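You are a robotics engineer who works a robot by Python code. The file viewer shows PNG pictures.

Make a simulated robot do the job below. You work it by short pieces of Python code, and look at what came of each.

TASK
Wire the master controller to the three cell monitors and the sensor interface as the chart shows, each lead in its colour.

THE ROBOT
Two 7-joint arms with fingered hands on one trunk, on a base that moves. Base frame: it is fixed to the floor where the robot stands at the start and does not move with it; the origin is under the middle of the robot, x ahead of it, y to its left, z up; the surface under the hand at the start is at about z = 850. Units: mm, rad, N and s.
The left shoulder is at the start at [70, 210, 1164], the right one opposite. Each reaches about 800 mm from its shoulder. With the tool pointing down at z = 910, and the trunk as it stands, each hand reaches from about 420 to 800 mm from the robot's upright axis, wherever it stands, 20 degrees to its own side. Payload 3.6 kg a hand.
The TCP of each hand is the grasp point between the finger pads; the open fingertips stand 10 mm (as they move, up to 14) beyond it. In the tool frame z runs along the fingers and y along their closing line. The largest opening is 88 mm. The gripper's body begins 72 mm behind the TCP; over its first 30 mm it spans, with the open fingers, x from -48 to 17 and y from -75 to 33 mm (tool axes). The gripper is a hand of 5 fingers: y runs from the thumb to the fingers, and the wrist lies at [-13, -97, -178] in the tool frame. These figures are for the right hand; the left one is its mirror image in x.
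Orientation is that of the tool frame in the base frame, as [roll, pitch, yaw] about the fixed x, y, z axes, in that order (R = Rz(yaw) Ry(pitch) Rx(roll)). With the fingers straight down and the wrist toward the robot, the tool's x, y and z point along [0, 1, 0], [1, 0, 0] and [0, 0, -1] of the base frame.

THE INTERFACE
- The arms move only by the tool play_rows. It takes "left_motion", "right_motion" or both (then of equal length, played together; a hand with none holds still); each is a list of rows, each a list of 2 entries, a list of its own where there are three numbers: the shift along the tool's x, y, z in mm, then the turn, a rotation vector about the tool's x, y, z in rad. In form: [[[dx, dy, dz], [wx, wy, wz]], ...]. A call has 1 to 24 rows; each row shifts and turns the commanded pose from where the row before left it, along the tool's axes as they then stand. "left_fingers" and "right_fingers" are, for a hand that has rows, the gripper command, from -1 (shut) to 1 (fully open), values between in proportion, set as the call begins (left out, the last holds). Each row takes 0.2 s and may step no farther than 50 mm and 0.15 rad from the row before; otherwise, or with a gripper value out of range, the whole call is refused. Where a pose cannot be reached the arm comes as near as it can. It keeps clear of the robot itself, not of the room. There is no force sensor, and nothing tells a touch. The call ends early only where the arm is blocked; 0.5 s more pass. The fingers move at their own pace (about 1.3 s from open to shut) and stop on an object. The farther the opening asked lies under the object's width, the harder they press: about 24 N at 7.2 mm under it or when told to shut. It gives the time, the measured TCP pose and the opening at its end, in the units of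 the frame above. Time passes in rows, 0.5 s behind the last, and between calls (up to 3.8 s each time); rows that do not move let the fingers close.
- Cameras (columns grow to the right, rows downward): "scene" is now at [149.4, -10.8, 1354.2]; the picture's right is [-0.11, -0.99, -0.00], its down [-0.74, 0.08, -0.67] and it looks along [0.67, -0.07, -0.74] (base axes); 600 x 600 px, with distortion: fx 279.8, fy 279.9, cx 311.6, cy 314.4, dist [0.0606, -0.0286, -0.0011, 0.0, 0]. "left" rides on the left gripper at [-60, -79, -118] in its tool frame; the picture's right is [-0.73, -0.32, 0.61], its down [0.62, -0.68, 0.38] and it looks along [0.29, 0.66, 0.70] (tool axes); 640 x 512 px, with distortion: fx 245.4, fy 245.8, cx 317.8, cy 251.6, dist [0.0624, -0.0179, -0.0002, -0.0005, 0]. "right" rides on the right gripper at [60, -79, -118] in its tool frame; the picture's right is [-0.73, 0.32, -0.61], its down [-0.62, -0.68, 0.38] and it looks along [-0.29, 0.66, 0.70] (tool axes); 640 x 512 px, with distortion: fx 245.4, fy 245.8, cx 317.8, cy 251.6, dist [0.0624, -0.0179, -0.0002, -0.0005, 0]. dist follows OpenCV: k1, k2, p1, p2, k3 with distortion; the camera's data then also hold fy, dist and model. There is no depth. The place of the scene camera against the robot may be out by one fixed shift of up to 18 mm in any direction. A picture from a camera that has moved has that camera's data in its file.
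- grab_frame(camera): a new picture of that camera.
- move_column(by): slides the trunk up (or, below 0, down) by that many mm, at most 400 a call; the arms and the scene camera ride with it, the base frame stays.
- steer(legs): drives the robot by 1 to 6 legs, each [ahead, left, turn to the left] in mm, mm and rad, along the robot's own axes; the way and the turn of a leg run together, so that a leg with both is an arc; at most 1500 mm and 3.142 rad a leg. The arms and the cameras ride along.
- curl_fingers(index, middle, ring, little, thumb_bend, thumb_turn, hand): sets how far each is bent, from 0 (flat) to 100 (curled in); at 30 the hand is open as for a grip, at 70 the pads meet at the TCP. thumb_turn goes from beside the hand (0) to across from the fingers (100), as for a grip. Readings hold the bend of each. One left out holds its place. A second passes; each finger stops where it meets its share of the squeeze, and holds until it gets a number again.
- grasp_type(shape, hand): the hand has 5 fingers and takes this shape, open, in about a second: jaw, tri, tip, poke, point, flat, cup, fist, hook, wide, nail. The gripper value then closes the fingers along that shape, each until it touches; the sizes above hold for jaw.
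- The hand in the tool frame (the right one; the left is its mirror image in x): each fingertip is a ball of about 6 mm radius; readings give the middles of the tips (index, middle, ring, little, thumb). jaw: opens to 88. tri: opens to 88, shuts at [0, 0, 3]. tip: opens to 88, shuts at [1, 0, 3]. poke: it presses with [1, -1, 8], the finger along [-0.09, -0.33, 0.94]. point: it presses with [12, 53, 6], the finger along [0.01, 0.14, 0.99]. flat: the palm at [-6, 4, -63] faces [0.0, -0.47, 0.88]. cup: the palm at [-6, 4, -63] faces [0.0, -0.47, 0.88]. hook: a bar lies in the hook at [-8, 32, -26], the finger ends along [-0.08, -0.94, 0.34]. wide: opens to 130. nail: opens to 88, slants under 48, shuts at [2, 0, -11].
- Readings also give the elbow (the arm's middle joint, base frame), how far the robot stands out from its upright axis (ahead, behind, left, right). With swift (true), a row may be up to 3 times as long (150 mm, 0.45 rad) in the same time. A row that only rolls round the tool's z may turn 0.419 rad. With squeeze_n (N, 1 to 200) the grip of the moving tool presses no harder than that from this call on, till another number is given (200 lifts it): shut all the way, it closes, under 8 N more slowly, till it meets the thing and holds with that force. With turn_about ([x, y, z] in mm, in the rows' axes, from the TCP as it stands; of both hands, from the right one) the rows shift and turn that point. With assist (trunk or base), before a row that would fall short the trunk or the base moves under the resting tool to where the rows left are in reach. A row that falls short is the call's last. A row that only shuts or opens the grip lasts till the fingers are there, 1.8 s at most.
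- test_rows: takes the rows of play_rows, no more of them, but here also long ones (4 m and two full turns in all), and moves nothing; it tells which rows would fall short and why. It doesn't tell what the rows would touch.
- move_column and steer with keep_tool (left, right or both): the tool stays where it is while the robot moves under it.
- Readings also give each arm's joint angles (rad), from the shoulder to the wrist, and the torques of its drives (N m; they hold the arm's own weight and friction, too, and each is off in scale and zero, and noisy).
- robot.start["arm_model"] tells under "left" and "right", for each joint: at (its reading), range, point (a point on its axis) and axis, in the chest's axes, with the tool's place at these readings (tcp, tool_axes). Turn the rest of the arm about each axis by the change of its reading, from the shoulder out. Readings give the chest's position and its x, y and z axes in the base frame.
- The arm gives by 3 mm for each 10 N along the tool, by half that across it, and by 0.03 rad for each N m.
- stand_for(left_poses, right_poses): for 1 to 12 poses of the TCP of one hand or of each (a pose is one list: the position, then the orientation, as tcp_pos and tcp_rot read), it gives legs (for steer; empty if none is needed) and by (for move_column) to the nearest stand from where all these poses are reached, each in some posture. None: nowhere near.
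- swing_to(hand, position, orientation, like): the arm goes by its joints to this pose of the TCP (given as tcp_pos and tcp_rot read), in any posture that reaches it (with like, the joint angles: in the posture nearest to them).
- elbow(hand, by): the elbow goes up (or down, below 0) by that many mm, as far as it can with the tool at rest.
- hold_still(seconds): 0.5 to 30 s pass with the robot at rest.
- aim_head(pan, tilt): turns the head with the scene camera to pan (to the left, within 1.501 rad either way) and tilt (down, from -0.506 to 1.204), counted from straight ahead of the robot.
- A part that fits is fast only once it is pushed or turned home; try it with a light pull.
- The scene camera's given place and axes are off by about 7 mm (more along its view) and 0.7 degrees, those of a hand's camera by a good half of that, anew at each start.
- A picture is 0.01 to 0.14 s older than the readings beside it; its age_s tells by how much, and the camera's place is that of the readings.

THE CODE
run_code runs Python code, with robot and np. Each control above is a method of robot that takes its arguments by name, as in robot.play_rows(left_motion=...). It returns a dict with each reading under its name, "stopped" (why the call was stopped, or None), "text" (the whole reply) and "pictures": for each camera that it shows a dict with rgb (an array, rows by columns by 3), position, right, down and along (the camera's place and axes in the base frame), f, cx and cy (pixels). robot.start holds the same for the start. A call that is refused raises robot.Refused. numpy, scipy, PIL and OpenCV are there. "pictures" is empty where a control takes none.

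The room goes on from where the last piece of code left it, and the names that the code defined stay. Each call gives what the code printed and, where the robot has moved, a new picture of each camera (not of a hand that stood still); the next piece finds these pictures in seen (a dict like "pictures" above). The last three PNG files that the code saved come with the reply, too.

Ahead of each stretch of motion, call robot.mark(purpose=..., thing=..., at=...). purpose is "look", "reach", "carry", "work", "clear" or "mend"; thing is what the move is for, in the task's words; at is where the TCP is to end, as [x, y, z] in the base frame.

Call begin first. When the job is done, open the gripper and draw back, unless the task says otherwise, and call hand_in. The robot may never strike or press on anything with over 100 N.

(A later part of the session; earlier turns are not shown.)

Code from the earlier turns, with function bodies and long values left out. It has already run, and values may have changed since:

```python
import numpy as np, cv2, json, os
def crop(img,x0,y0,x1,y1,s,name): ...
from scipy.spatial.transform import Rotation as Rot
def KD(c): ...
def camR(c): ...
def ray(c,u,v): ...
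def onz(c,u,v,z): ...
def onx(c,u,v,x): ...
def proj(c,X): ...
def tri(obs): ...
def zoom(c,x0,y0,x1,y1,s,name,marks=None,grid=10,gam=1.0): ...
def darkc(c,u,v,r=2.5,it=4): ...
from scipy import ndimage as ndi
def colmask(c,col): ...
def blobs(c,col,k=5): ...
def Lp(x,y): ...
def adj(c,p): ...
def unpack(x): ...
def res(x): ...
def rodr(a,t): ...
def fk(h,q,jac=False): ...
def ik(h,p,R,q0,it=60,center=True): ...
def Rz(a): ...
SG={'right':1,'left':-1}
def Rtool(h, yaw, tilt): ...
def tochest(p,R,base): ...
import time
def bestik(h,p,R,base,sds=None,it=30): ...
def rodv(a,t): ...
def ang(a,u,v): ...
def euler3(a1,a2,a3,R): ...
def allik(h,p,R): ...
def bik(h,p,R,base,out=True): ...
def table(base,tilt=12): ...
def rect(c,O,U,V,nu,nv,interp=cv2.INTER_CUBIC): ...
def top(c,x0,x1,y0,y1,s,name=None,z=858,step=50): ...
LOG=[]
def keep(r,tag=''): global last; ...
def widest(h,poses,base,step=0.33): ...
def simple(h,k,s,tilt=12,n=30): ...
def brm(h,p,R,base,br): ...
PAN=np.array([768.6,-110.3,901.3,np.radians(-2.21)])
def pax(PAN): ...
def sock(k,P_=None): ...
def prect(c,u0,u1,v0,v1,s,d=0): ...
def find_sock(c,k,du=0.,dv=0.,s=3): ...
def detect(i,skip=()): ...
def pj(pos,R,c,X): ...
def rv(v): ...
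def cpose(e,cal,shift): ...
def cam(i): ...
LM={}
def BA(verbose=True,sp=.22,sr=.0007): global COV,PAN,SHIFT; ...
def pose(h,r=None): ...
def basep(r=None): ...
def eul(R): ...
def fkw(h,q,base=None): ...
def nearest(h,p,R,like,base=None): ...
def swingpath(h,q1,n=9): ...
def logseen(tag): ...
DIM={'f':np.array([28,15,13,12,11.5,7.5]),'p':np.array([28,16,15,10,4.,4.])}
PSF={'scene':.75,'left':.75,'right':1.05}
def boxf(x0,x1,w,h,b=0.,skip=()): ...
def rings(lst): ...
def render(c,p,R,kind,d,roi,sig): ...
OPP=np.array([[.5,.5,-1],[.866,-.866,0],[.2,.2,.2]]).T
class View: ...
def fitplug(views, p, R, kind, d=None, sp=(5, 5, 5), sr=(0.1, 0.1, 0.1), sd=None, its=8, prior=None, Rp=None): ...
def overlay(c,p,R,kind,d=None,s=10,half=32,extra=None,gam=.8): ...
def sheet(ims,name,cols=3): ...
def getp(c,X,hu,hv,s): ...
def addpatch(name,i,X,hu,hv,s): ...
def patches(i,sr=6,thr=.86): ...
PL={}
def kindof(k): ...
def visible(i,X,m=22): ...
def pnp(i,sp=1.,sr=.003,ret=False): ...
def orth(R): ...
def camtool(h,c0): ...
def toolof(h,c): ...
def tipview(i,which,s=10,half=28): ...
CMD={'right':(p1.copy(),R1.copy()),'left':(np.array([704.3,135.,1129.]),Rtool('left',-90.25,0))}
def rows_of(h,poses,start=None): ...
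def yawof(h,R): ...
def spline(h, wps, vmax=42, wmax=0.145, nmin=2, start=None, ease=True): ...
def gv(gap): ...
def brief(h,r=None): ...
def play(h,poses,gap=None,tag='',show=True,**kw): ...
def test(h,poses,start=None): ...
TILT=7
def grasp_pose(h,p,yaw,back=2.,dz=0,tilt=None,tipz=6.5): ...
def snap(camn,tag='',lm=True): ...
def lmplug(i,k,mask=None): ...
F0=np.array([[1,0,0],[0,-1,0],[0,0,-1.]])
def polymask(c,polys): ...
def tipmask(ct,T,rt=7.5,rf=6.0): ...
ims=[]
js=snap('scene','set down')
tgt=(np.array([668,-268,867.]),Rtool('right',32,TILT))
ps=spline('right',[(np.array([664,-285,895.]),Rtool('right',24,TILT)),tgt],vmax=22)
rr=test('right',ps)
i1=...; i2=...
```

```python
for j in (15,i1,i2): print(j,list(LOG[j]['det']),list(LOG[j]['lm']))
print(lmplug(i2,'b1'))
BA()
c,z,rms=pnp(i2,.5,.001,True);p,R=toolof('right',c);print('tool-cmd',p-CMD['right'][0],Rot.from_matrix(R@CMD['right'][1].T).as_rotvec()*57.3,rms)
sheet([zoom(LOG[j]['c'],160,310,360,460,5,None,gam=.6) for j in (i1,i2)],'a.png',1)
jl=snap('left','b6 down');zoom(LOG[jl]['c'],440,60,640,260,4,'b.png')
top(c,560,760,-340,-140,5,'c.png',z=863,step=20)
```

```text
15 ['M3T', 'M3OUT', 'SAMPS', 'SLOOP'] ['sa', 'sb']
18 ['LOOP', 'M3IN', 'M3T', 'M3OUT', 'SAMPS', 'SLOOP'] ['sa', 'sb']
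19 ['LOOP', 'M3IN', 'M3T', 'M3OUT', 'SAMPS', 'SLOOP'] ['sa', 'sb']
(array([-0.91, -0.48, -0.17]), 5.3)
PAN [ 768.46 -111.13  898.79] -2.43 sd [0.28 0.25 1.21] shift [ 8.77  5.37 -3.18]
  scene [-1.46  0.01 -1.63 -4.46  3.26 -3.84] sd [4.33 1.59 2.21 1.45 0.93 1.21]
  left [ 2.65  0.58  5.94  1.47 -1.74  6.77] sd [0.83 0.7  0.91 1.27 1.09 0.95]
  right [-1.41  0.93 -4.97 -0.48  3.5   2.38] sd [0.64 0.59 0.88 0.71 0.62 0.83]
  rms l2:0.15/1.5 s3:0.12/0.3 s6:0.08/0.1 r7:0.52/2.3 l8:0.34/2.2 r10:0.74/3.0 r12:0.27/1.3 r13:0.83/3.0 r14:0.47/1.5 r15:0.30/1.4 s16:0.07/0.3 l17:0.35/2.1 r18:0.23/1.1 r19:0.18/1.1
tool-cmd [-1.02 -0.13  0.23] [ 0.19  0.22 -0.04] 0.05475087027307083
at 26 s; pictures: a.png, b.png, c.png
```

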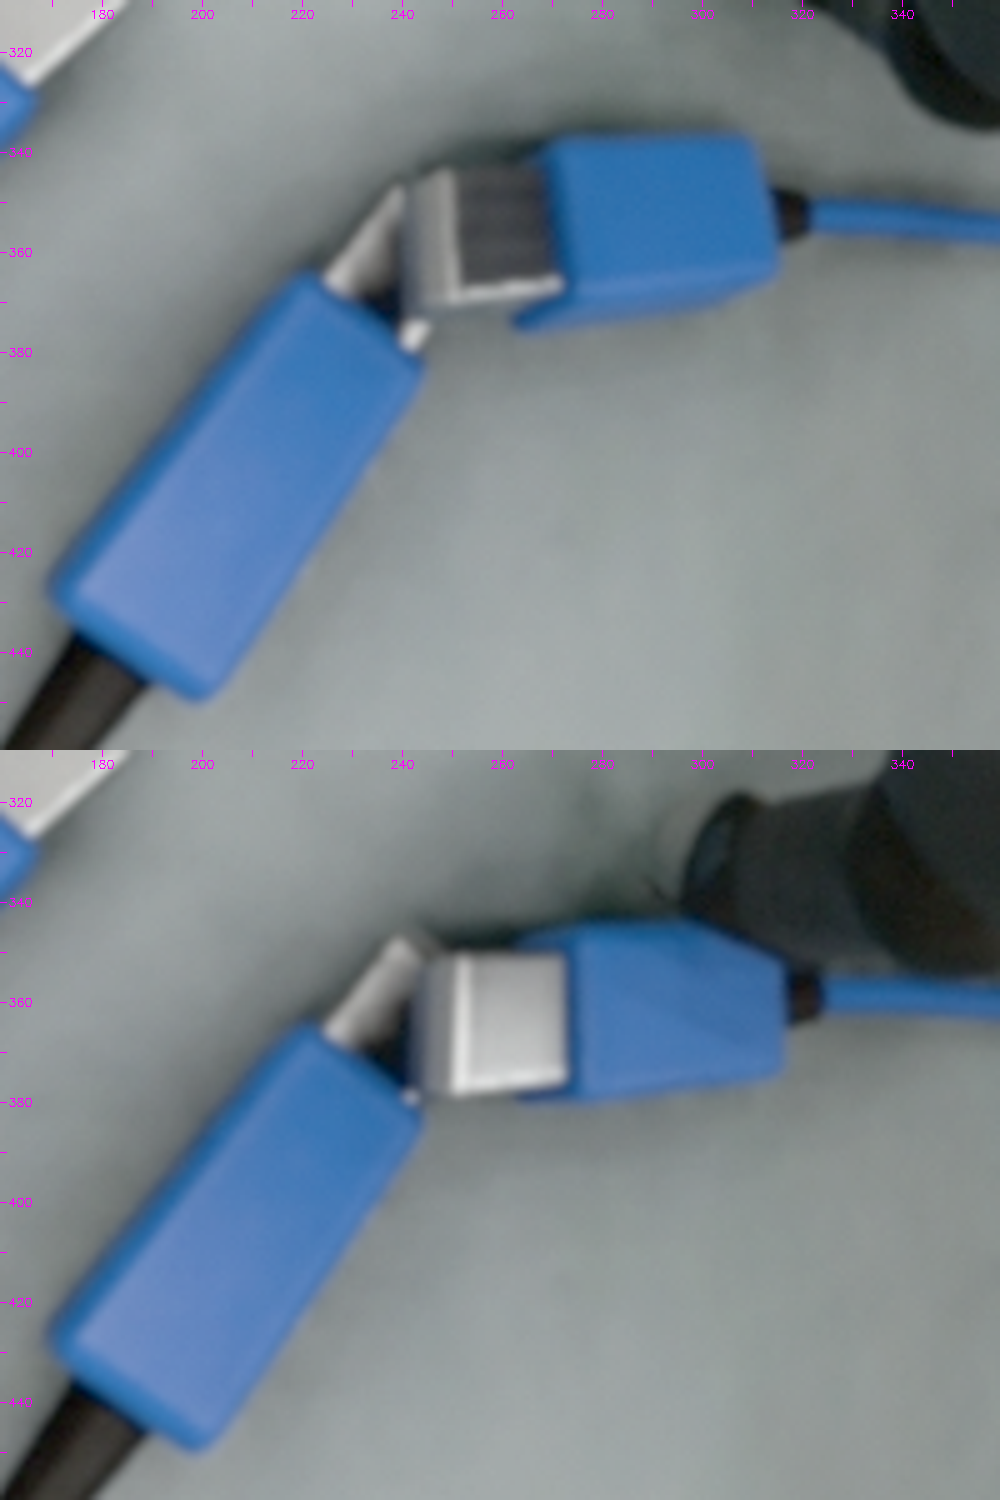

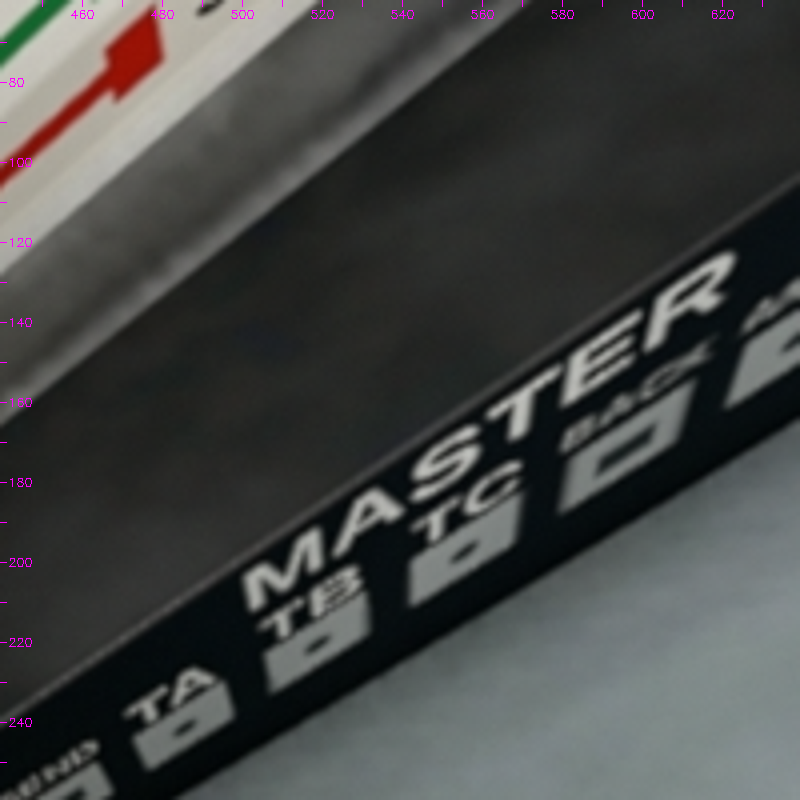

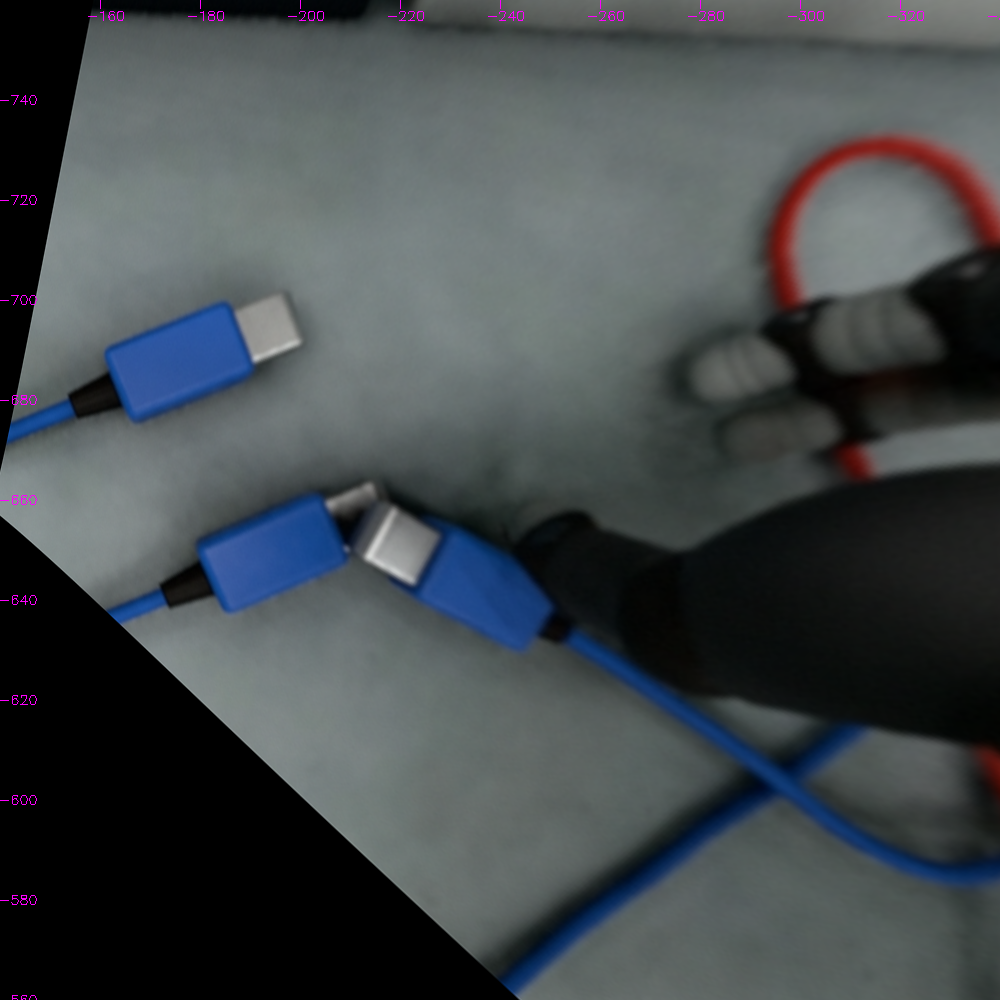

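```python
for j in (17,18,20): LOG[j]['det']={};LOG[j]['lm']={}
BA(sp=.5,sr=.0012)
print({k:round(float(LM[k][2]),1) for k in ('b1','b5','b6','g1','g2','y5')})
for j in (1,7,10,12,13,14,15,19):
    c,z,rms=pnp(j,.7,.002,True);p,R=toolof('right',c);e=LOG[j];pr,Rr=pose('right',e['r'])
    print(j,'pnp',z*[1,1,1,1e3,1e3,1e3],round(rms,2),'| tool-read',p-pr,Rot.from_matrix(R@Rr.T).as_rotvec()*1e3,'| tool-cmd',(p-e['cmd']['right'][0],Rot.from_matrix(R@e['cmd']['right'][1].T).as_rotvec()*1e3) if 'cmd' in e else '')
sheet([tipview(j,w,s=7,half=28) for j in (10,12,13,18,19) for w in (0,4)],'a.png',4)
```

```text
PAN [ 768.15 -110.8   899.9 ] -2.34 sd [0.47 0.46 1.56] shift [ 7.52  4.86 -1.35]
  scene [-1.48 -0.51 -0.72 -4.59  2.56 -5.15] sd [4.35 2.67 3.03 1.95 1.48 1.99]
  left [ 2.46  0.51  4.88  0.9  -2.45  5.01] sd [1.11 1.   1.23 1.89 1.54 1.57]
  right [-0.78  0.59 -5.91  0.22  2.77  1.19] sd [0.86 0.8  1.14 1.14 1.05 1.39]
  rms s0:0.24/0.3 r1:0.27/1.1 l2:0.07/0.8 s3:0.10/0.3 s6:0.10/0.1 r7:0.60/1.6 l8:0.17/1.1 r10:0.70/1.7 r12:0.27/0.9 r13:0.84/2.0 r14:0.49/1.2 r15:0.36/1.1 s16:0.08/0.2 r19:0.22/0.8
{'b1': 857.0, 'b5': 856.5, 'b6': 856.9, 'g1': 857.1, 'g2': 857.0, 'y5': 857.2}
1 pnp [-0.36 -0.56  0.48  0.79 -0.7   1.23] 0.09 | tool-read [ 0.15 -0.48 -0.89] [ 0.43 -1.17  0.09] | tool-cmd 
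7 pnp [ 0.81 -0.15  0.18 -0.68 -1.12 -0.12] 0.05 | tool-read [ 0.29 -0.94  1.65] [ 1.53 -0.58  2.53] | tool-cmd 
10 pnp [ 0.91  0.42  0.66  0.01 -1.15 -0.35] 0.08 | tool-read [-0.98 -0.45 -0.88] [-0.64  1.21 -1.2 ] | tool-cmd 
12 pnp [ 0.03 -0.03  0.1  -0.01 -0.4   1.18] 0.06 | tool-read [-0.12 -0.33  0.64] [ 0.43  0.39 -0.44] | tool-cmd (array([-0.17, -0.71,  0.06]), array([ 0.14,  2.15, -0.32]))
13 pnp [-1.15  0.34 -0.55  0.41  0.48  0.68] 0.04 | tool-read [-0.17 -0.69  0.42] [-0.42 -0.48 -2.47] | tool-cmd (array([ 0.17, -0.24,  2.78]), array([ 2.97, -3.64, -1.1 ]))
14 pnp [-0.68 -0.21 -0.26 -0.25  0.79 -0.56] 0.04 | tool-read [-0.23 -0.19  0.54] [ 0.73 -0.26 -0.44] | tool-cmd (array([ 0.31, -0.24,  0.5 ]), array([ 0.44,  1.5 , -0.32]))
15 pnp [ 0.21  0.1  -0.26  1.77  0.13 -1.19] 0.06 | tool-read [ 1.68 -1.81  1.16] [1.63 1.49 0.61] | tool-cmd (array([ 1.2 ,  0.61, -0.  ]), array([ 3.21,  1.59, -1.32]))
19 pnp [-0.04  0.12 -0.11  0.61  0.32 -0.91] 0.05 | tool-read [ 0.57 -0.04  0.  ] [-0.05  0.7   0.02] | tool-cmd (array([-1.03, -0.04,  0.2 ]), array([ 3.2 ,  4.1 , -0.93]))
at 26 s; pictures: a.png
```

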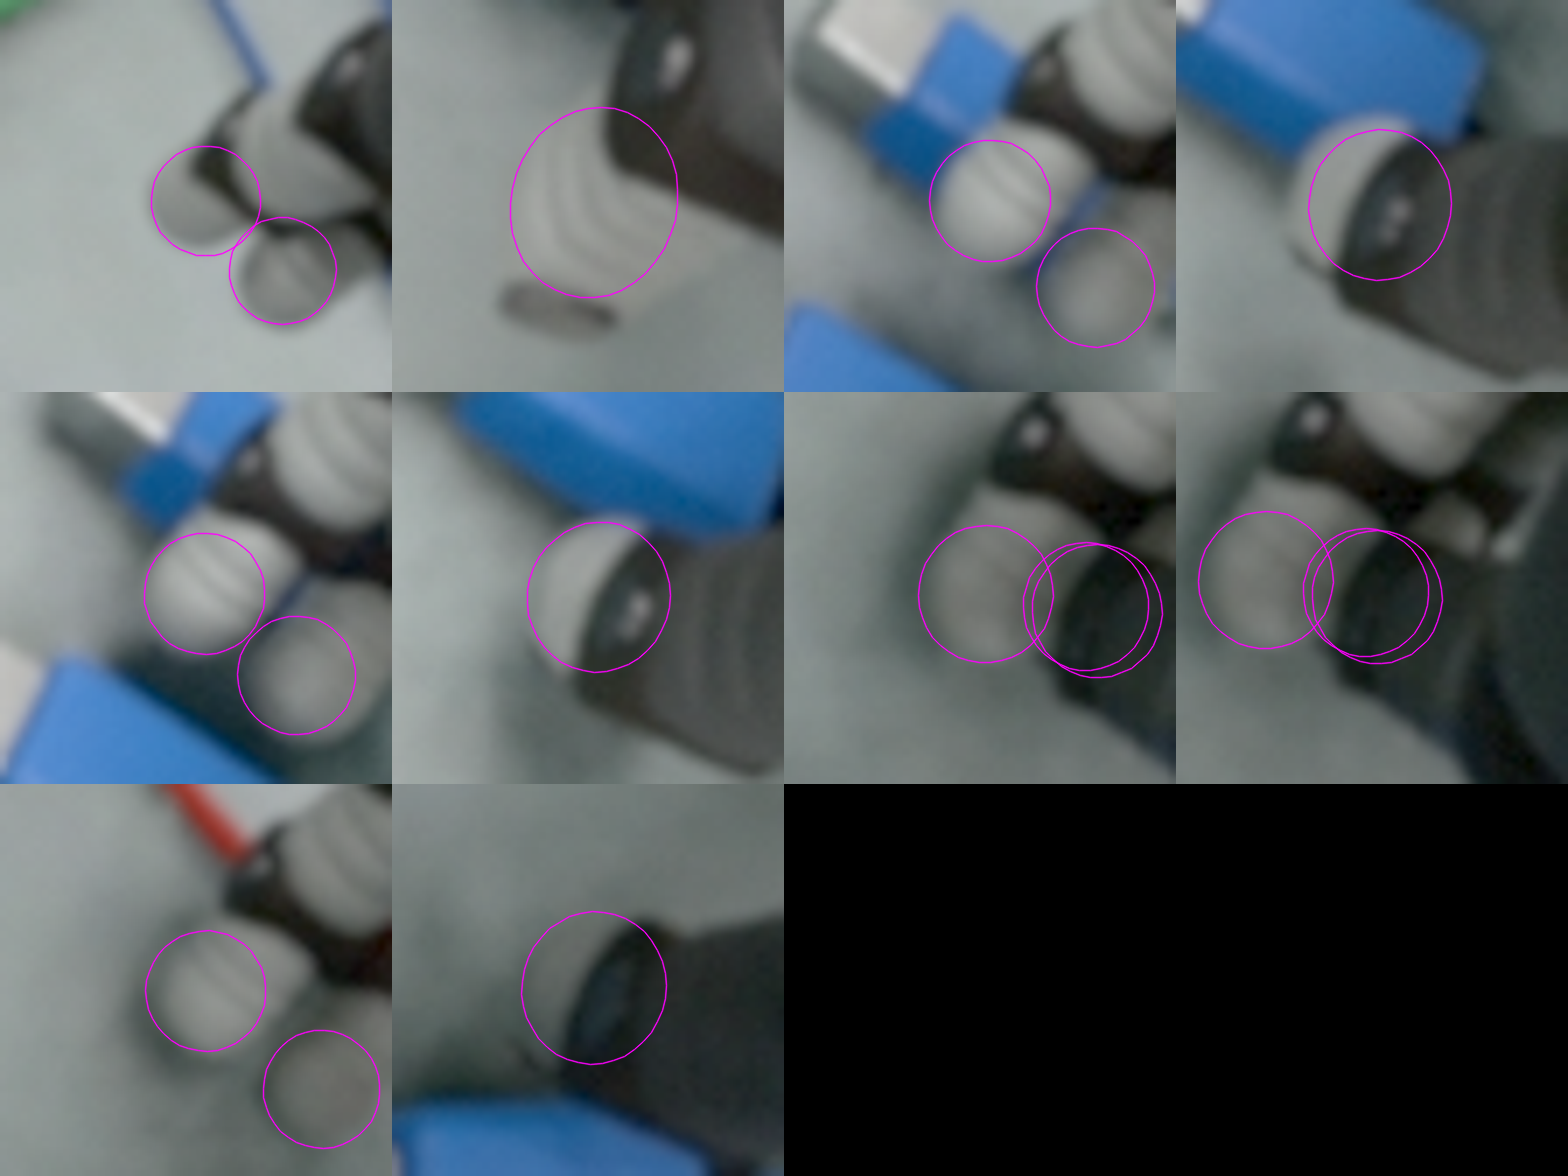

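```python
def cbox(x0,x1,w,h,b):
    # chamfered box: list of (normal, polygon, label 0..17)
    c=np.array([(x0+x1)/2,0,0]);e=np.array([(x1-x0)/2,w/2,h/2]);F=[];I=np.eye(3)
    def P_(sg,a): # corner sg, on face a
        q=sg*(e-b);q[a]=sg[a]*e[a];return c+q
    l=0
    for a in range(3):
        for s_ in (1,-1):
            o=[k for k in range(3) if k!=a];pts=[]
            for s1,s2 in ((1,1),(1,-1),(-1,-1),(-1,1)):
                sg=np.zeros(3);sg[a]=s_;sg[o[0]]=s1;sg[o[1]]=s2;pts.append(P_(sg,a))
            F.append((I[a]*s_,np.array(pts),l));l+=1
    for a in range(3):
        o=[k for k in range(3) if k!=a]
        for s1,s2 in ((1,1),(1,-1),(-1,-1),(-1,1)):
            pts=[]
            for s_,f_ in ((1,0),(1,1),(-1,1),(-1,0)):
                sg=np.zeros(3);sg[a]=s_;sg[o[0]]=s1;sg[o[1]]=s2;pts.append(P_(sg,o[f_]))
            F.append(((I[o[0]]*s1+I[o[1]]*s2)/1.414,np.array(pts),l))
            if a==0:
                for s_ in (1,-1):
                    sg=np.array([s_,s1,s2],float);F.append((sg/1.732,np.array([P_(sg,k) for k in range(3)]),l))
            l+=1
    return F
from functools import lru_cache
@lru_cache(64)
def geom(kind,d):
    L=d[0]/2;G={'body':cbox(-L,L,d[1],d[2],d[6])}
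    if kind=='f': G['nose']=[(n,P_,18+l) for n,P_,l in cbox(L-.7,L+d[3],d[4],d[5],.7) if n[0]>-.1]
    else:
        r_=d[4]/2;th=np.linspace(0,2*np.pi,13);F=[]
        for j in range(12):
            a,b=th[j],th[j+1];m=(a+b)/2;ring=lambda x,q:[(x,q*np.cos(a),q*np.sin(a)),(x,q*np.cos(b),q*np.sin(b))]
            F.append((np.array([0,np.cos(m),np.sin(m)]),np.array(ring(L,r_)+ring(L+d[3]-d[5],r_)[::-1]),18+j//2))
            F.append((np.array([.5,.87*np.cos(m),.87*np.sin(m)]),np.array(ring(L+d[3]-d[5],r_)+ring(L+d[3],r_*.45)[::-1]),24+j//4))
        F.append((np.array([1.,0,0]),np.c_[np.full(12,L+d[3]),.45*r_*np.cos(th[:12]),.45*r_*np.sin(th[:12])],27));G['nose']=F
    G['rel']=[(None,rings([(-L-9,1.7),(-L-20,1.7)]),37),(None,rings([(-L,3.5),(-L-9,2.2)]),36)]
    out={}
    for k,F in G.items(): out[k]=(F,np.concatenate([f[1] for f in F]),np.cumsum([0]+[len(f[1]) for f in F]))
    return out
NL=38;SS=6
def render2(c,p,R,kind,d,roi,sig,labs=None):
    x0,y0,x1,y1=roi;w,h=x1-x0,y1-y0;lab=np.full((h*SS,w*SS),NL,np.uint8);pos=np.array(c['position']);Rc=np.array([c['right'],c['down'],c['along']]).T
    cl_=R.T@(pos-p);G=geom(kind,tuple(np.round(d,3)));L=d[0]/2
    for k in (['rel'] if cl_[0]>-L else [])+(['nose'] if cl_[0]<L else [])+['body']+(['rel'] if cl_[0]<=-L else [])+(['nose'] if cl_[0]>=L else []):
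        F,P_,ix=G[k];q=np.round((((pj(pos,Rc,c,P_@R.T+p)-[x0,y0]+.5)*SS-.5)*16)).astype(np.int32)
        for j in range(len(F)-1,-1,-1) if k!='rel' else range(2):
            n,Pf,l=F[j]
            if n is None: cv2.fillConvexPoly(lab,cv2.convexHull(q[ix[j]:ix[j+1]]),l,8,4)
            elif n@(cl_-Pf[0])>0: cv2.fillConvexPoly(lab,q[ix[j]:ix[j+1]],l,8,4)
    idx=((np.arange(h*SS)//SS)[:,None]*w+(np.arange(w*SS)//SS)[None])*(NL+1)+lab
    M=np.bincount(idx.ravel(),minlength=h*w*(NL+1)).reshape(h,w,NL+1)[...,:NL].astype(np.float32)/SS**2
    return cv2.GaussianBlur(M,(0,0),sig)
class View:
    def __init__(s,c,name,p,R,kind,d,mask=None,pad=7):
        s.c=c;s.sig=PSF[name];s.kind=kind
        P_=np.array([[x,y,z] for x in(-d[0]/2-3,d[0]/2+d[3]) for y in(-8,8) for z in(-6,6)])@R.T+p;q=proj(c,P_);H,W=c['rgb'].shape[:2]
        s.roi=(max(0,int(q[:,0].min())-pad),max(0,int(q[:,1].min())-pad),min(W,int(q[:,0].max())+pad+1),min(H,int(q[:,1].max())+pad+1))
        x0,y0,x1,y1=s.roi;s.I0=(c['rgb'][y0:y1,x0:x1].astype(float)@OPP).reshape(-1,3)
        v,u=np.mgrid[y0:y1,x0:x1];u=(u-u.mean())/20;v=(v-v.mean())/20;s.poly0=np.stack([np.ones_like(u),u,v,u*u,u*v,v*v],-1).reshape(-1,6)
        s.mask=np.ones(u.shape) if mask is None else mask[y0:y1,x0:x1].astype(float)
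    def basis(s,p,R,d,M=None):
        M=(render2(s.c,p,R,s.kind,d,s.roi,s.sig) if M is None else M).reshape(-1,NL)[s.sel];bg=1-M.sum(1,keepdims=True)
        return np.c_[M,bg*s.bgb,M[:,4:5]*s.bgb[:,1:3],M[:,:18].sum(1,keepdims=True)*s.bgb[:,1:3]]
    def prep(s,p,R,d,band=4,k=8.):
        M=render2(s.c,p,R,s.kind,d,s.roi,s.sig);s.M=M;fg=M[...,:37].sum(2)
        near=ndi.distance_transform_edt(M[...,:36].sum(2)<.5)<=band;s.sel=np.flatnonzero((near*s.mask).ravel()>0);s.I=s.I0[s.sel]
        s.bgb=np.c_[s.poly0,cv2.GaussianBlur(fg,(0,0),2.5).ravel(),cv2.GaussianBlur(fg,(0,0),6).ravel()][s.sel]
        A=s.basis(p,R,d,M);n=A.shape[1];w=np.ones(len(A))
        # ties: bevels to their faces, all body faces loosely to each other
        T=[]
        def tie(i,js,wt): t=np.zeros(n);t[i]=wt;t[js]-=wt/len(js);T.append(t)
        l=6
        for a in range(3):
            o=[k_ for k_ in range(3) if k_!=a]
            for s1,s2 in ((0,0),(0,1),(1,1),(1,0)):
                tie(l,[2*o[0]+s1,2*o[1]+s2],1.5)
                if s.kind=='f': tie(18+l,[18+2*o[0]+s1,18+2*o[1]+s2],.7)
                l+=1
        for j in range(6): tie(j,[k_ for k_ in range(6) if k_!=j],.5)
        for j in range(18,24 if s.kind=='f' else 28): tie(j,[k_ for k_ in range(18,24 if s.kind=='f' else 28) if k_!=j],.3)
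        T=np.array(T);s.Reg=T.T@T+1e-3*np.eye(n);s.Reg[n-4:,n-4:]+=1.*np.eye(4)
        for _ in range(3):
            s.co=np.linalg.solve(A.T@(A*w[:,None])+s.Reg,A.T@(s.I*w[:,None]));e=np.linalg.norm(s.I-A@s.co,axis=1);w=1/(1+(e/k)**2)
        s.w=w;s.A=A;s.err=float(np.sqrt((e**2*w).sum()/w.sum()));s.res=s.I-A@s.co
    def jac(s,dA):
        G=dA@s.co;Aw=s.A*s.w[:,None];return G-s.A@np.linalg.solve(s.A.T@Aw+s.Reg,Aw.T@G)
def fitplug(views,p,R,kind,d=None,sp=(5,5,5),sr=(.1,.1,.1),sd=None,its=8,prior=None,Rp=None):
    d=np.array(DIM[kind] if d is None else d,float);d0=d.copy();p=np.array(p,float);R=np.array(R);p0,R0=(p.copy(),R.copy()) if prior is None else prior
    Rp=R0 if Rp is None else Rp;n=6+(7 if sd is not None else 0);stp=np.r_[.35,.35,.35,.035,.025,.025,[.5]*7]
    def ap(dx): return p+Rp@dx[:3],R@rv(dx[3:6]),(d+dx[6:] if n>6 else d)
    pr=np.r_[sp,sr,sd if sd is not None else []]
    for it in range(its):
        H=np.diag(1/pr**2);g=-np.r_[Rp.T@(p-p0),Rot.from_matrix(R0.T@R).as_rotvec(),(d-d0) if n>6 else []]/pr**2
        for v in views:
            v.prep(p,R,d,band=6 if it<2 else 4,k=30 if it<2 else 12 if it<4 else 8);J=[]
            for j in range(n):
                if pr[j]<=1.1e-3: J.append(np.zeros_like(v.I));continue
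                e=np.eye(n)[j]*stp[j];J.append(v.jac((v.basis(*ap(e))-v.basis(*ap(-e)))/(2*stp[j])))
            J=np.array(J).reshape(n,-1);w=np.repeat(v.w,3)/(max(v.err,3)**2*5);H+=(J*w)@J.T;g+=(J*w)@v.res.ravel()
        dx=np.linalg.solve(H,g);p,R,d=ap(dx)
        if it>3 and np.abs(dx/stp[:n]).max()<.05: break
    for v in views: v.prep(p,R,d)
    return p,R,d,np.sqrt(np.diag(np.linalg.inv(H)))
DIM['f']=np.array([27.6,15.4,11.6,11.7,11.8,7.,1.]);DIM['p']=np.array([27.6,15.4,11.6,9.5,3.3,2.,1.])
def pcam(j): return pnp(j,.7,.002,True)[0]
def tmask(j): e=LOG[j];return tipmask(camtool(e['cam'],e['c']),e['r'][e['cam']+'_fingertips'])
t0=time.time();ims=[]
for k,vs in (('b6',(1,10,12,13)),('b1',(19,7,2)),('b7',(2,10)),('g1',(1,10,12,14)),('g2',(1,10,12,14)),('y4',(2,0,3))):
    kind=kindof(k);p=LM[k].copy();R=PL[k][1]
    V=[View(pcam(j),LOG[j]['cam'],p,R,kind,DIM[kind],mask=tmask(j) if k=='b6' and j>11 else None) for j in vs]
    p,R,d,sd=fitplug(V,p,R,kind,sp=(3,3,3),sr=(.001,.001,.1),sd=[2]*6+[.3],its=9)
    print(k,p,round(np.degrees(eul(R)[2]),1),d,[round(v.err,1) for v in V],sd[6:]);ims+=[overlay(v.c,p,R,kind,d,s=4,half=40) for v in V[:3]]
sheet(ims,'a.png',5);print(time.time()-t0)
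```

```text
b6 [ 494.4  -232.36  858.59] 127.2 [28.05 16.58 12.61 11.91 12.01  7.35  1.68] [3.0, 3.3, 4.2, 5.2] [0.09 0.13 0.23 0.09 0.09 0.2  0.06]
b1 [ 688.34 -175.59  857.  ] -68.1 [27.88 15.75 11.35 11.34 11.67  6.87  1.27] [2.8, 4.0, 4.6] [0.03 0.04 0.22 0.11 0.08 0.52 0.03]
b7 [470.48  55.51 857.02] -145.4 [27.82 16.06 12.7  11.4  12.67  6.73  1.61] [3.5, 5.1] [0.08 0.15 0.31 0.15 0.14 0.77 0.08]
g1 [ 523.58 -114.79  857.24] -144.2 [27.91 15.65 13.77  7.56  4.69  2.69  1.82] [2.7, 3.8, 3.9, 3.7] [0.13 0.12 0.24 0.27 0.18 0.33 0.09]
g2 [495.13 -72.7  857.24] -127.2 [28.05 15.49 13.97  6.81  5.07  1.51  1.8 ] [2.9, 3.6, 3.7, 3.7] [0.11 0.09 0.2  0.25 0.15 0.3  0.07]
y4 [466.98 202.3  858.7 ] 177.0 [28.22 16.01 11.71  8.07  2.69  2.81  1.74] [3.9, 5.5, 5.7] [0.11 0.19 0.4  0.33 0.38 0.77 0.09]
24.895687341690063
at 26 s; pictures: a.png
```

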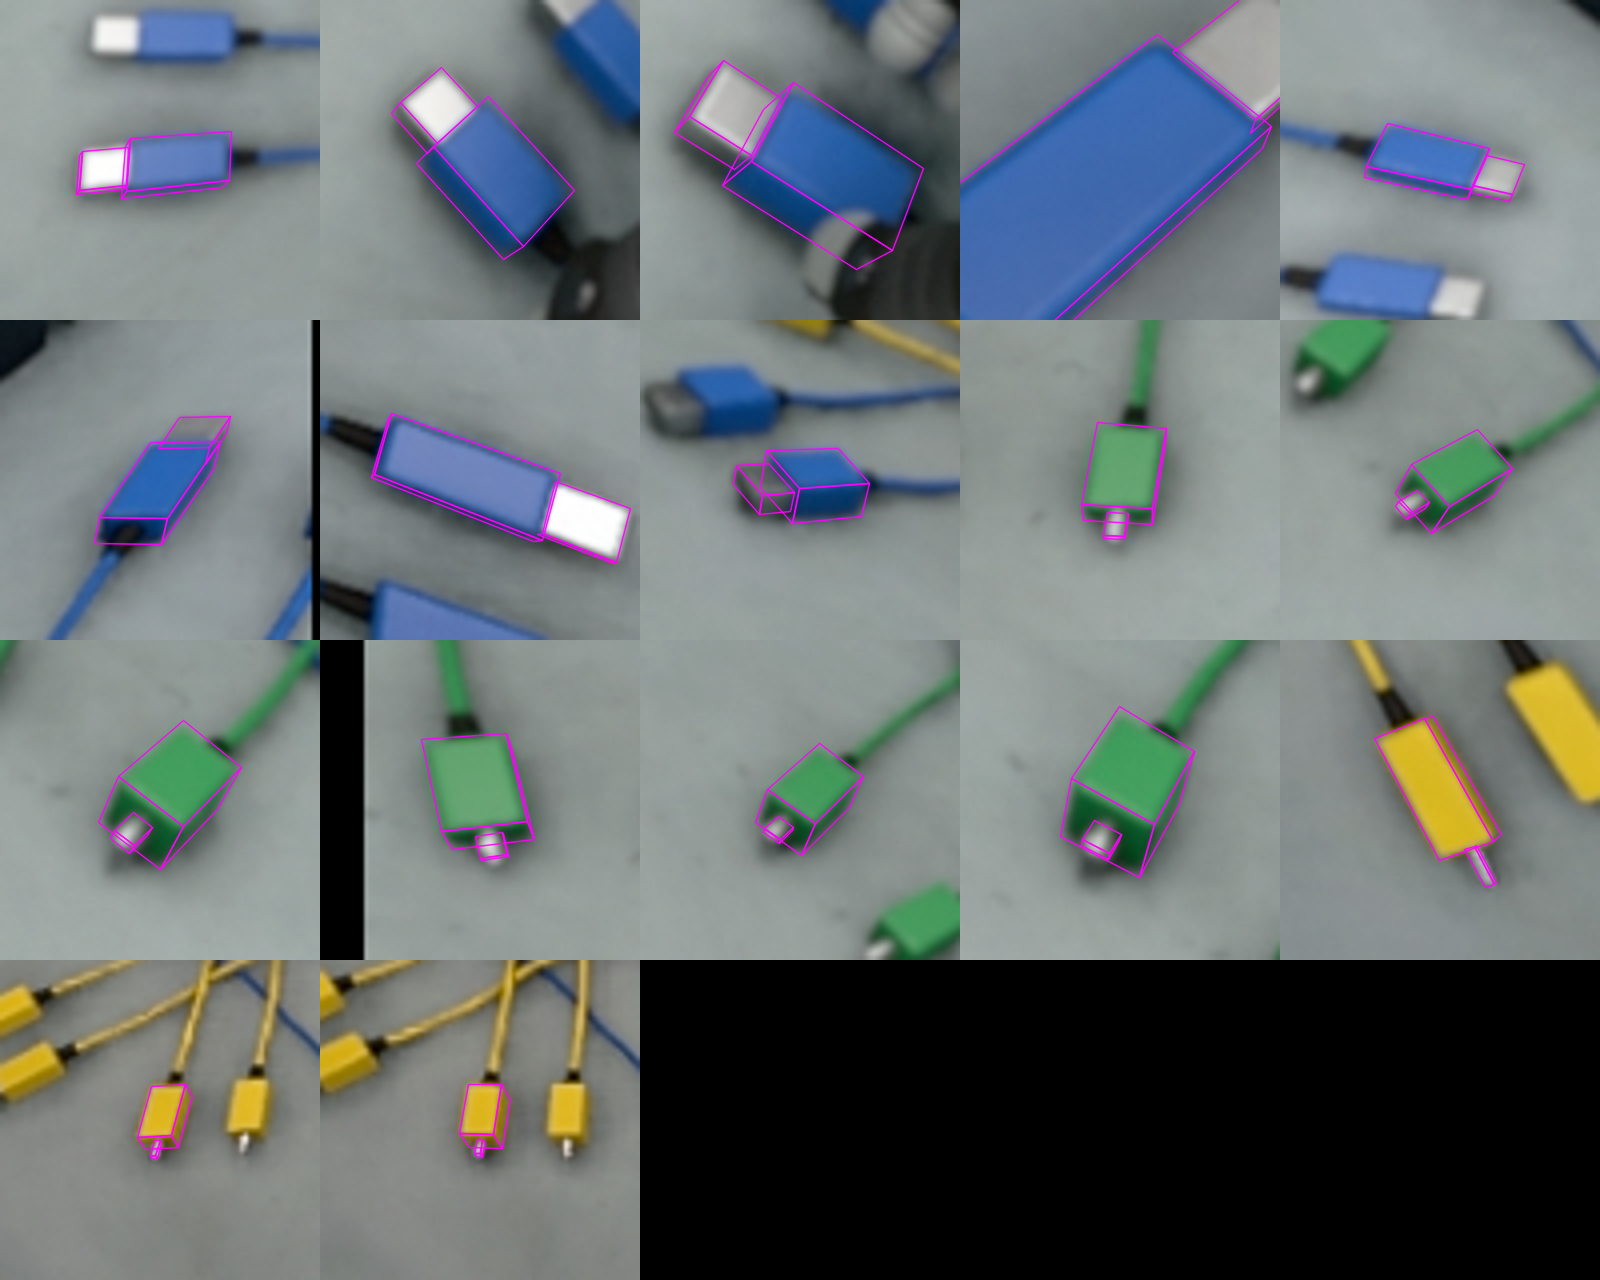

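```python
DIM['f']=np.array([28,16,13,11.8,12,7.2,1.55]);DIM['p']=np.array([28,15.8,13.4,9,4,2,1.6])
def Rp_(yaw,pitch=0,roll=0): return Rot.from_euler('xyz',[roll,-pitch,yaw],degrees=True).as_matrix()
def ypr(R): a=Rot.from_matrix(R).as_euler('xyz',degrees=True);return np.array([a[2],-a[1],a[0]])
c=pcam(19);p=np.array([645,-233,860.5]);R=Rp_(63,16)
v=View(c,'right',p,R,'f',DIM['f'],mask=tmask(19),pad=12);p,R,_,sd=fitplug([v],p,R,'f',sp=(3,3,1.5),sr=(.3,.2,.2),its=12);print(p,ypr(R),sd,v.err)
a=overlay(c,p,R,'f',s=5,half=55,gam=.6)
cp,cR=CMD['right']
hv=(np.r_[p[:2],888.],Rtool('right',ypr(R)[0],12))
robot.mark(purpose='mend',thing='blue plug for MONITOR 3 OUT',at=[round(float(x)) for x in p])
ps=spline('right',[(cp+cR[:,1]*3+[0,0,20],cR),hv],vmax=20)
r=play('right',ps,gap=26,tag='hover b6 again');i=snap('right','hover b6 again');print(lmplug(i,'b1') if visible(i,LM['b1'],40) else '')
c=pcam(i);sheet([a,overlay(c,p,R,'f',s=5,half=55,gam=.6)],'a.png');PB=(p,R)
```

```text
[ 642.19 -236.97  858.26] [61.88  8.97  0.08] [0.26 0.05 0.27 0.01 0.01 0.  ] 4.76664384549022
t 28.2 stop None | read-cmd [-0.49  0.37  0.7 ] [-0.14 -0.09 -0.21] gap 26.5 
  q [1.306, 0.829, -2.142, 1.881, 0.271, -1.044, 2.295] tau [11.48, 2.18, 4.74, 1.55, -0.36, -0.14, 0.1] 
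  tips [[7.1, 19.2, 2.9], [-6.8, 18.2, 3.4], [0.0, -20.7, 2.9]] chest [161.9, -20.6, 1320.1]
(array([-1.  ,  0.45, -0.68]), 4.2)
at 28 s; pictures: scene, right, a.png
```

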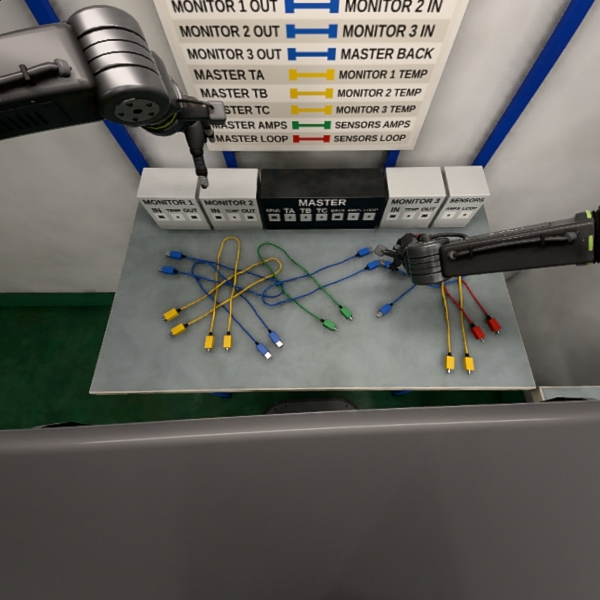

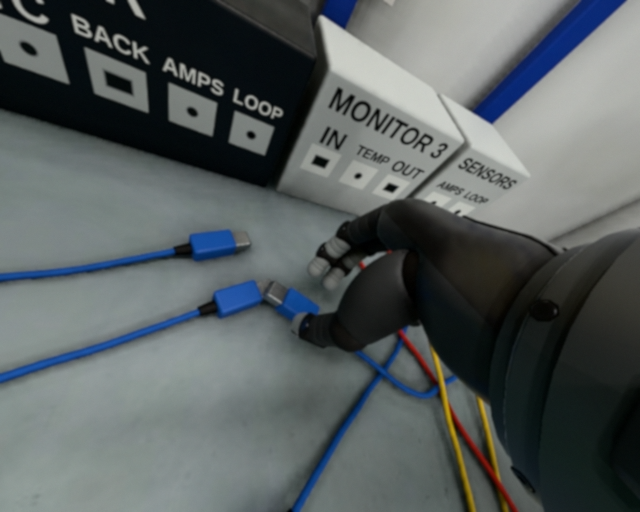

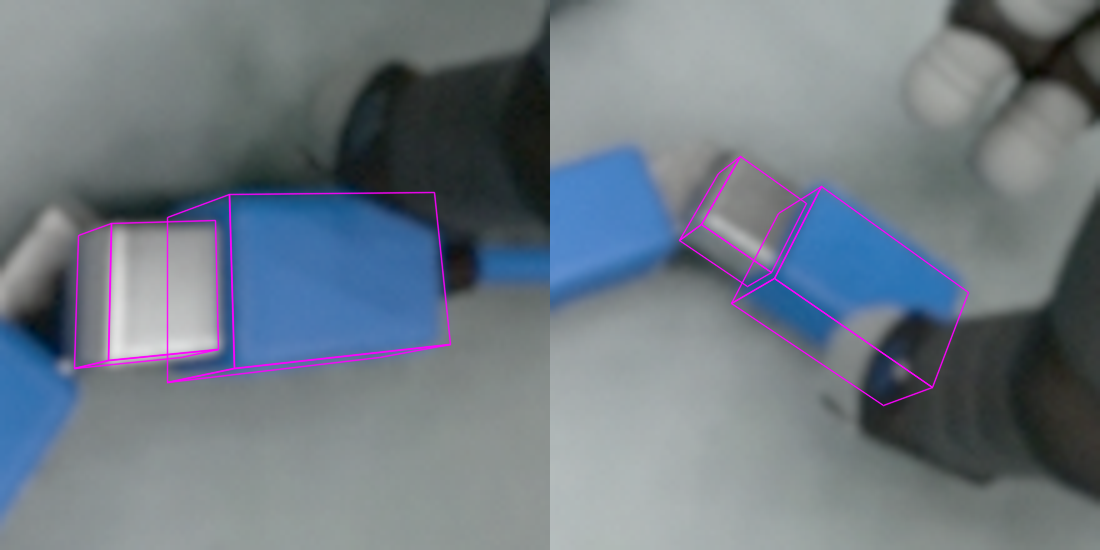

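```python
c=pcam(i);ims=[]
for vs in ((i,),(i,19)):
    p,R=PB;V=[View(pcam(j),'right',p,R,'f',DIM['f'],mask=tmask(j),pad=12) for j in vs]
    p,R,_,sd=fitplug(V,p,Rp_(62,14),'f',sp=(3,3,1.5),sr=(.3,.2,.2),its=12);print(p,ypr(R),sd,[v.err for v in V]);ims.append(overlay(c,p,R,'f',s=8,half=40,gam=.6))
sheet(ims,'a.png')
pt,Rt=toolof('right',c);print(pt-CMD['right'][0])
```

```text
[ 642.78 -235.97  861.52] [63.81 10.39  0.18] [0.26 0.27 0.48 0.01 0.01 0.01] [4.171588303040209]
[ 642.67 -235.75  861.46] [62.74 10.72 -1.51] [0.08 0.04 0.11 0.01 0.   0.  ] [4.350129619133, 4.979764385526561]
[-0.53 -0.08  0.24]
at 28 s; pictures: a.png
```

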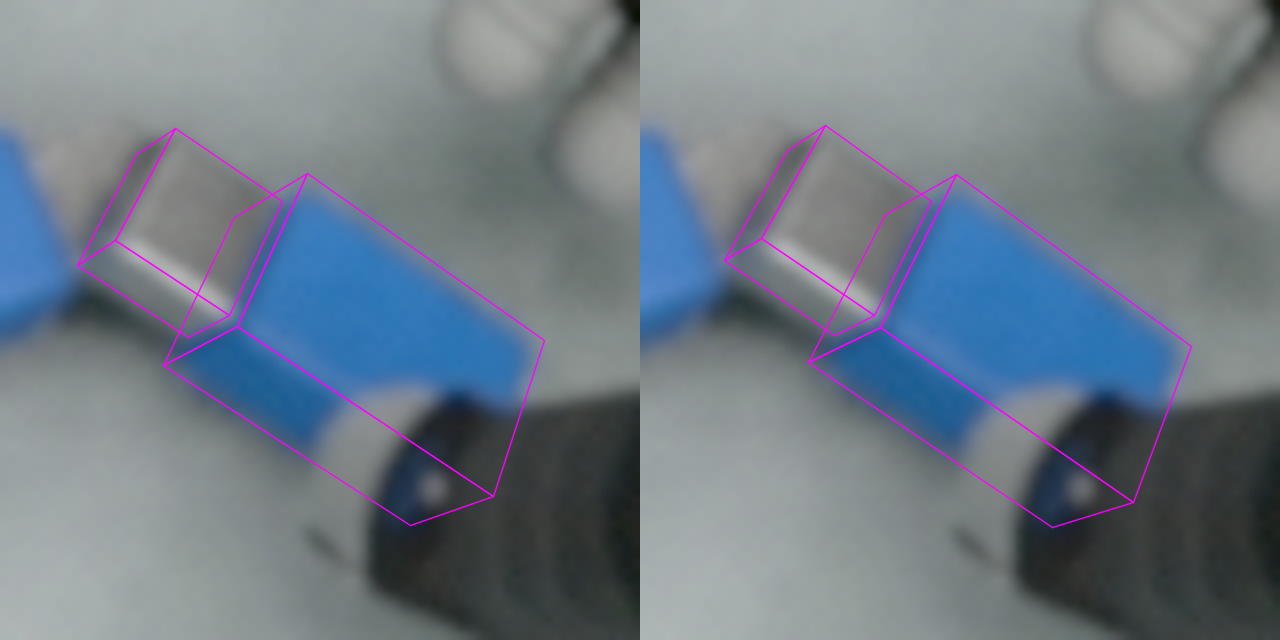

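```python
pc=np.array([642.5,-236.1,860.])+[.5,.1,0]
R=Rtool('right',63,16);f=Rp_(63,11)[:,0]
g=(pc-1.5*f-2.3*R[:,2],R)
r=play('right',spline('right',[g],vmax=12,nmin=3),tag='down b6')
r=play('right',[CMD['right']],gap=0,squeeze_n=8,tag='close b6')
i=snap('right','closed b6')
def inhand(i,kind,p=None,R=None,sp=(2,.6,1.2),sr=(.15,.15,.15),prior=None,its=10):
    e=LOG[i];h=e['cam'];ct=camtool(h,e['c']);T=np.array(e['r'][h+'_fingertips']);m=tipmask(ct,T)
    if p is None: p=np.array([1.5*SG[h],(T[4,1]+T[:2,1].mean())/2,2.5]);R=F0h[h]@Rp_(0,-5)
    v=View(ct,h,p,R,kind,DIM[kind],mask=m,pad=12)
    p,R,_,sd=fitplug([v],p,R,kind,sp=sp,sr=sr,its=its,Rp=np.eye(3),prior=prior)
    print('in hand',p,'ypr',ypr(F0h[h].T@R),'err',round(v.err,1),'tips in plug',np.round((T[[0,1,4]]-p)@R,1).tolist())
    return p,R,overlay(ct,p,R,kind,s=8,half=38,gam=.6)
F0h={'right':F0,'left':np.array([[-1,0,0],[0,1,0],[0,0,-1.]])}
ph,Rh,a=inhand(i,'f');sheet([a],'a.png')
```

```text
t 29.7 stop None | read-cmd [-0.14  0.28  0.38] [ 0.    0.04 -0.08] gap 26.5 
  q [1.213, 0.836, -2.117, 1.808, 0.143, -0.937, 2.372] tau [11.41, 2.63, 4.73, 1.8, -0.34, -0.15, 0.04] 
  tips [[7.1, 19.2, 2.9], [-6.8, 18.2, 3.4], [0.0, -20.7, 2.9]] chest [161.9, -20.6, 1320.0]
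t 31.0 stop None | read-cmd [-0.04  0.08  0.68] [ 0.    0.04 -0.08] gap 13.6 
  q [1.215, 0.836, -2.117, 1.808, 0.143, -0.937, 2.372] tau [10.27, 1.98, 4.83, 1.55, -0.36, -0.16, 0.05] 
  tips [[7.0, 13.2, 3.2], [-6.8, 13.1, 3.1], [0.1, -12.5, 2.6]] chest [161.9, -20.6, 1320.0]
in hand [ 1.78 -0.2   0.31] ypr [-0.96 -5.29  6.54] err 4.3 tips in plug [[5.7, -13.5, -0.8], [-8.1, -13.8, -2.0], [-1.7, 11.9, -3.8]]
at 31 s; pictures: scene, right, a.png
```

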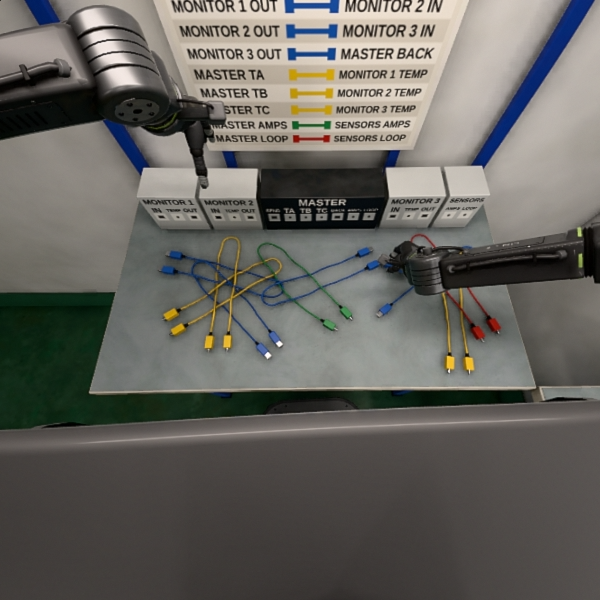

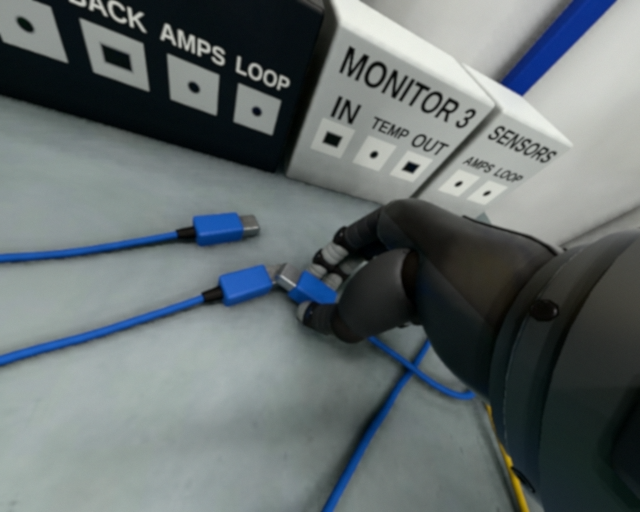

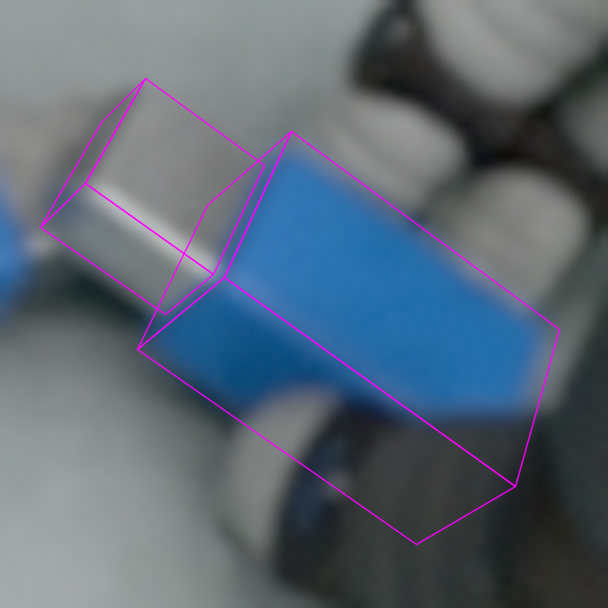

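```python
n_,u_,w_=pax(PAN);YW=np.degrees(PAN[3])
def tool_for(k,gap,ph,Rh,kind,P_=None):
    # tool pose that puts the plug on the socket's axis, its nose tip `gap` mm before the face
    P_=PAN if P_ is None else P_;n,u,w=pax(P_);Rw=Rz(P_[3]);R=Rw@Rh.T;d=DIM[kind]
    return sock(k,P_)-n*(gap+d[0]/2+d[3])-R@ph,R
cp,cR=CMD['right']
so=tool_for('M3OUT',60,ph,F0@Rp_(0,-5.5),'f')
ps=spline('right',[(cp+[0,-3,25],Rtool('right',60,14)),(np.array([660,-285,903.]),Rtool('right',25,9)),so],vmax=30,wmax=.13)
robot.mark(purpose='carry',thing='blue lead to MONITOR 3 OUT',at=[round(float(v)) for v in sock('M3OUT')-n_*15])
r=play('right',ps,tag='so M3OUT')
i=snap('right','so M3OUT');print(i,list(LOG[i]['det']),list(LOG[i]['lm']))
ph,Rh,a=inhand(i,'f');sheet([a],'a.png')
```

```text
t 33.9 stop None | read-cmd [ 0.28 -0.06 -0.94] [ 0.09 -0.12 -0.06] gap 12.5 
  q [1.415, 0.611, -2.171, 1.468, 1.065, -1.403, 2.754] tau [13.5, 0.63, 4.35, -0.39, -0.19, -0.42, 0.08] 
  tips [[7.6, 11.5, 3.9], [-8.1, 11.7, 2.8], [0.4, -12.8, 3.2]] chest [161.4, -21.1, 1322.4]
23 ['M3T'] []
in hand [ 1.43 -0.03  1.45] ypr [-0.85 -4.29  4.83] err 5.2 tips in plug [[6.5, -11.6, -1.0], [-9.2, -12.0, -1.0], [-1.1, 12.6, -2.9]]
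at 34 s; pictures: scene, right, a.png
```

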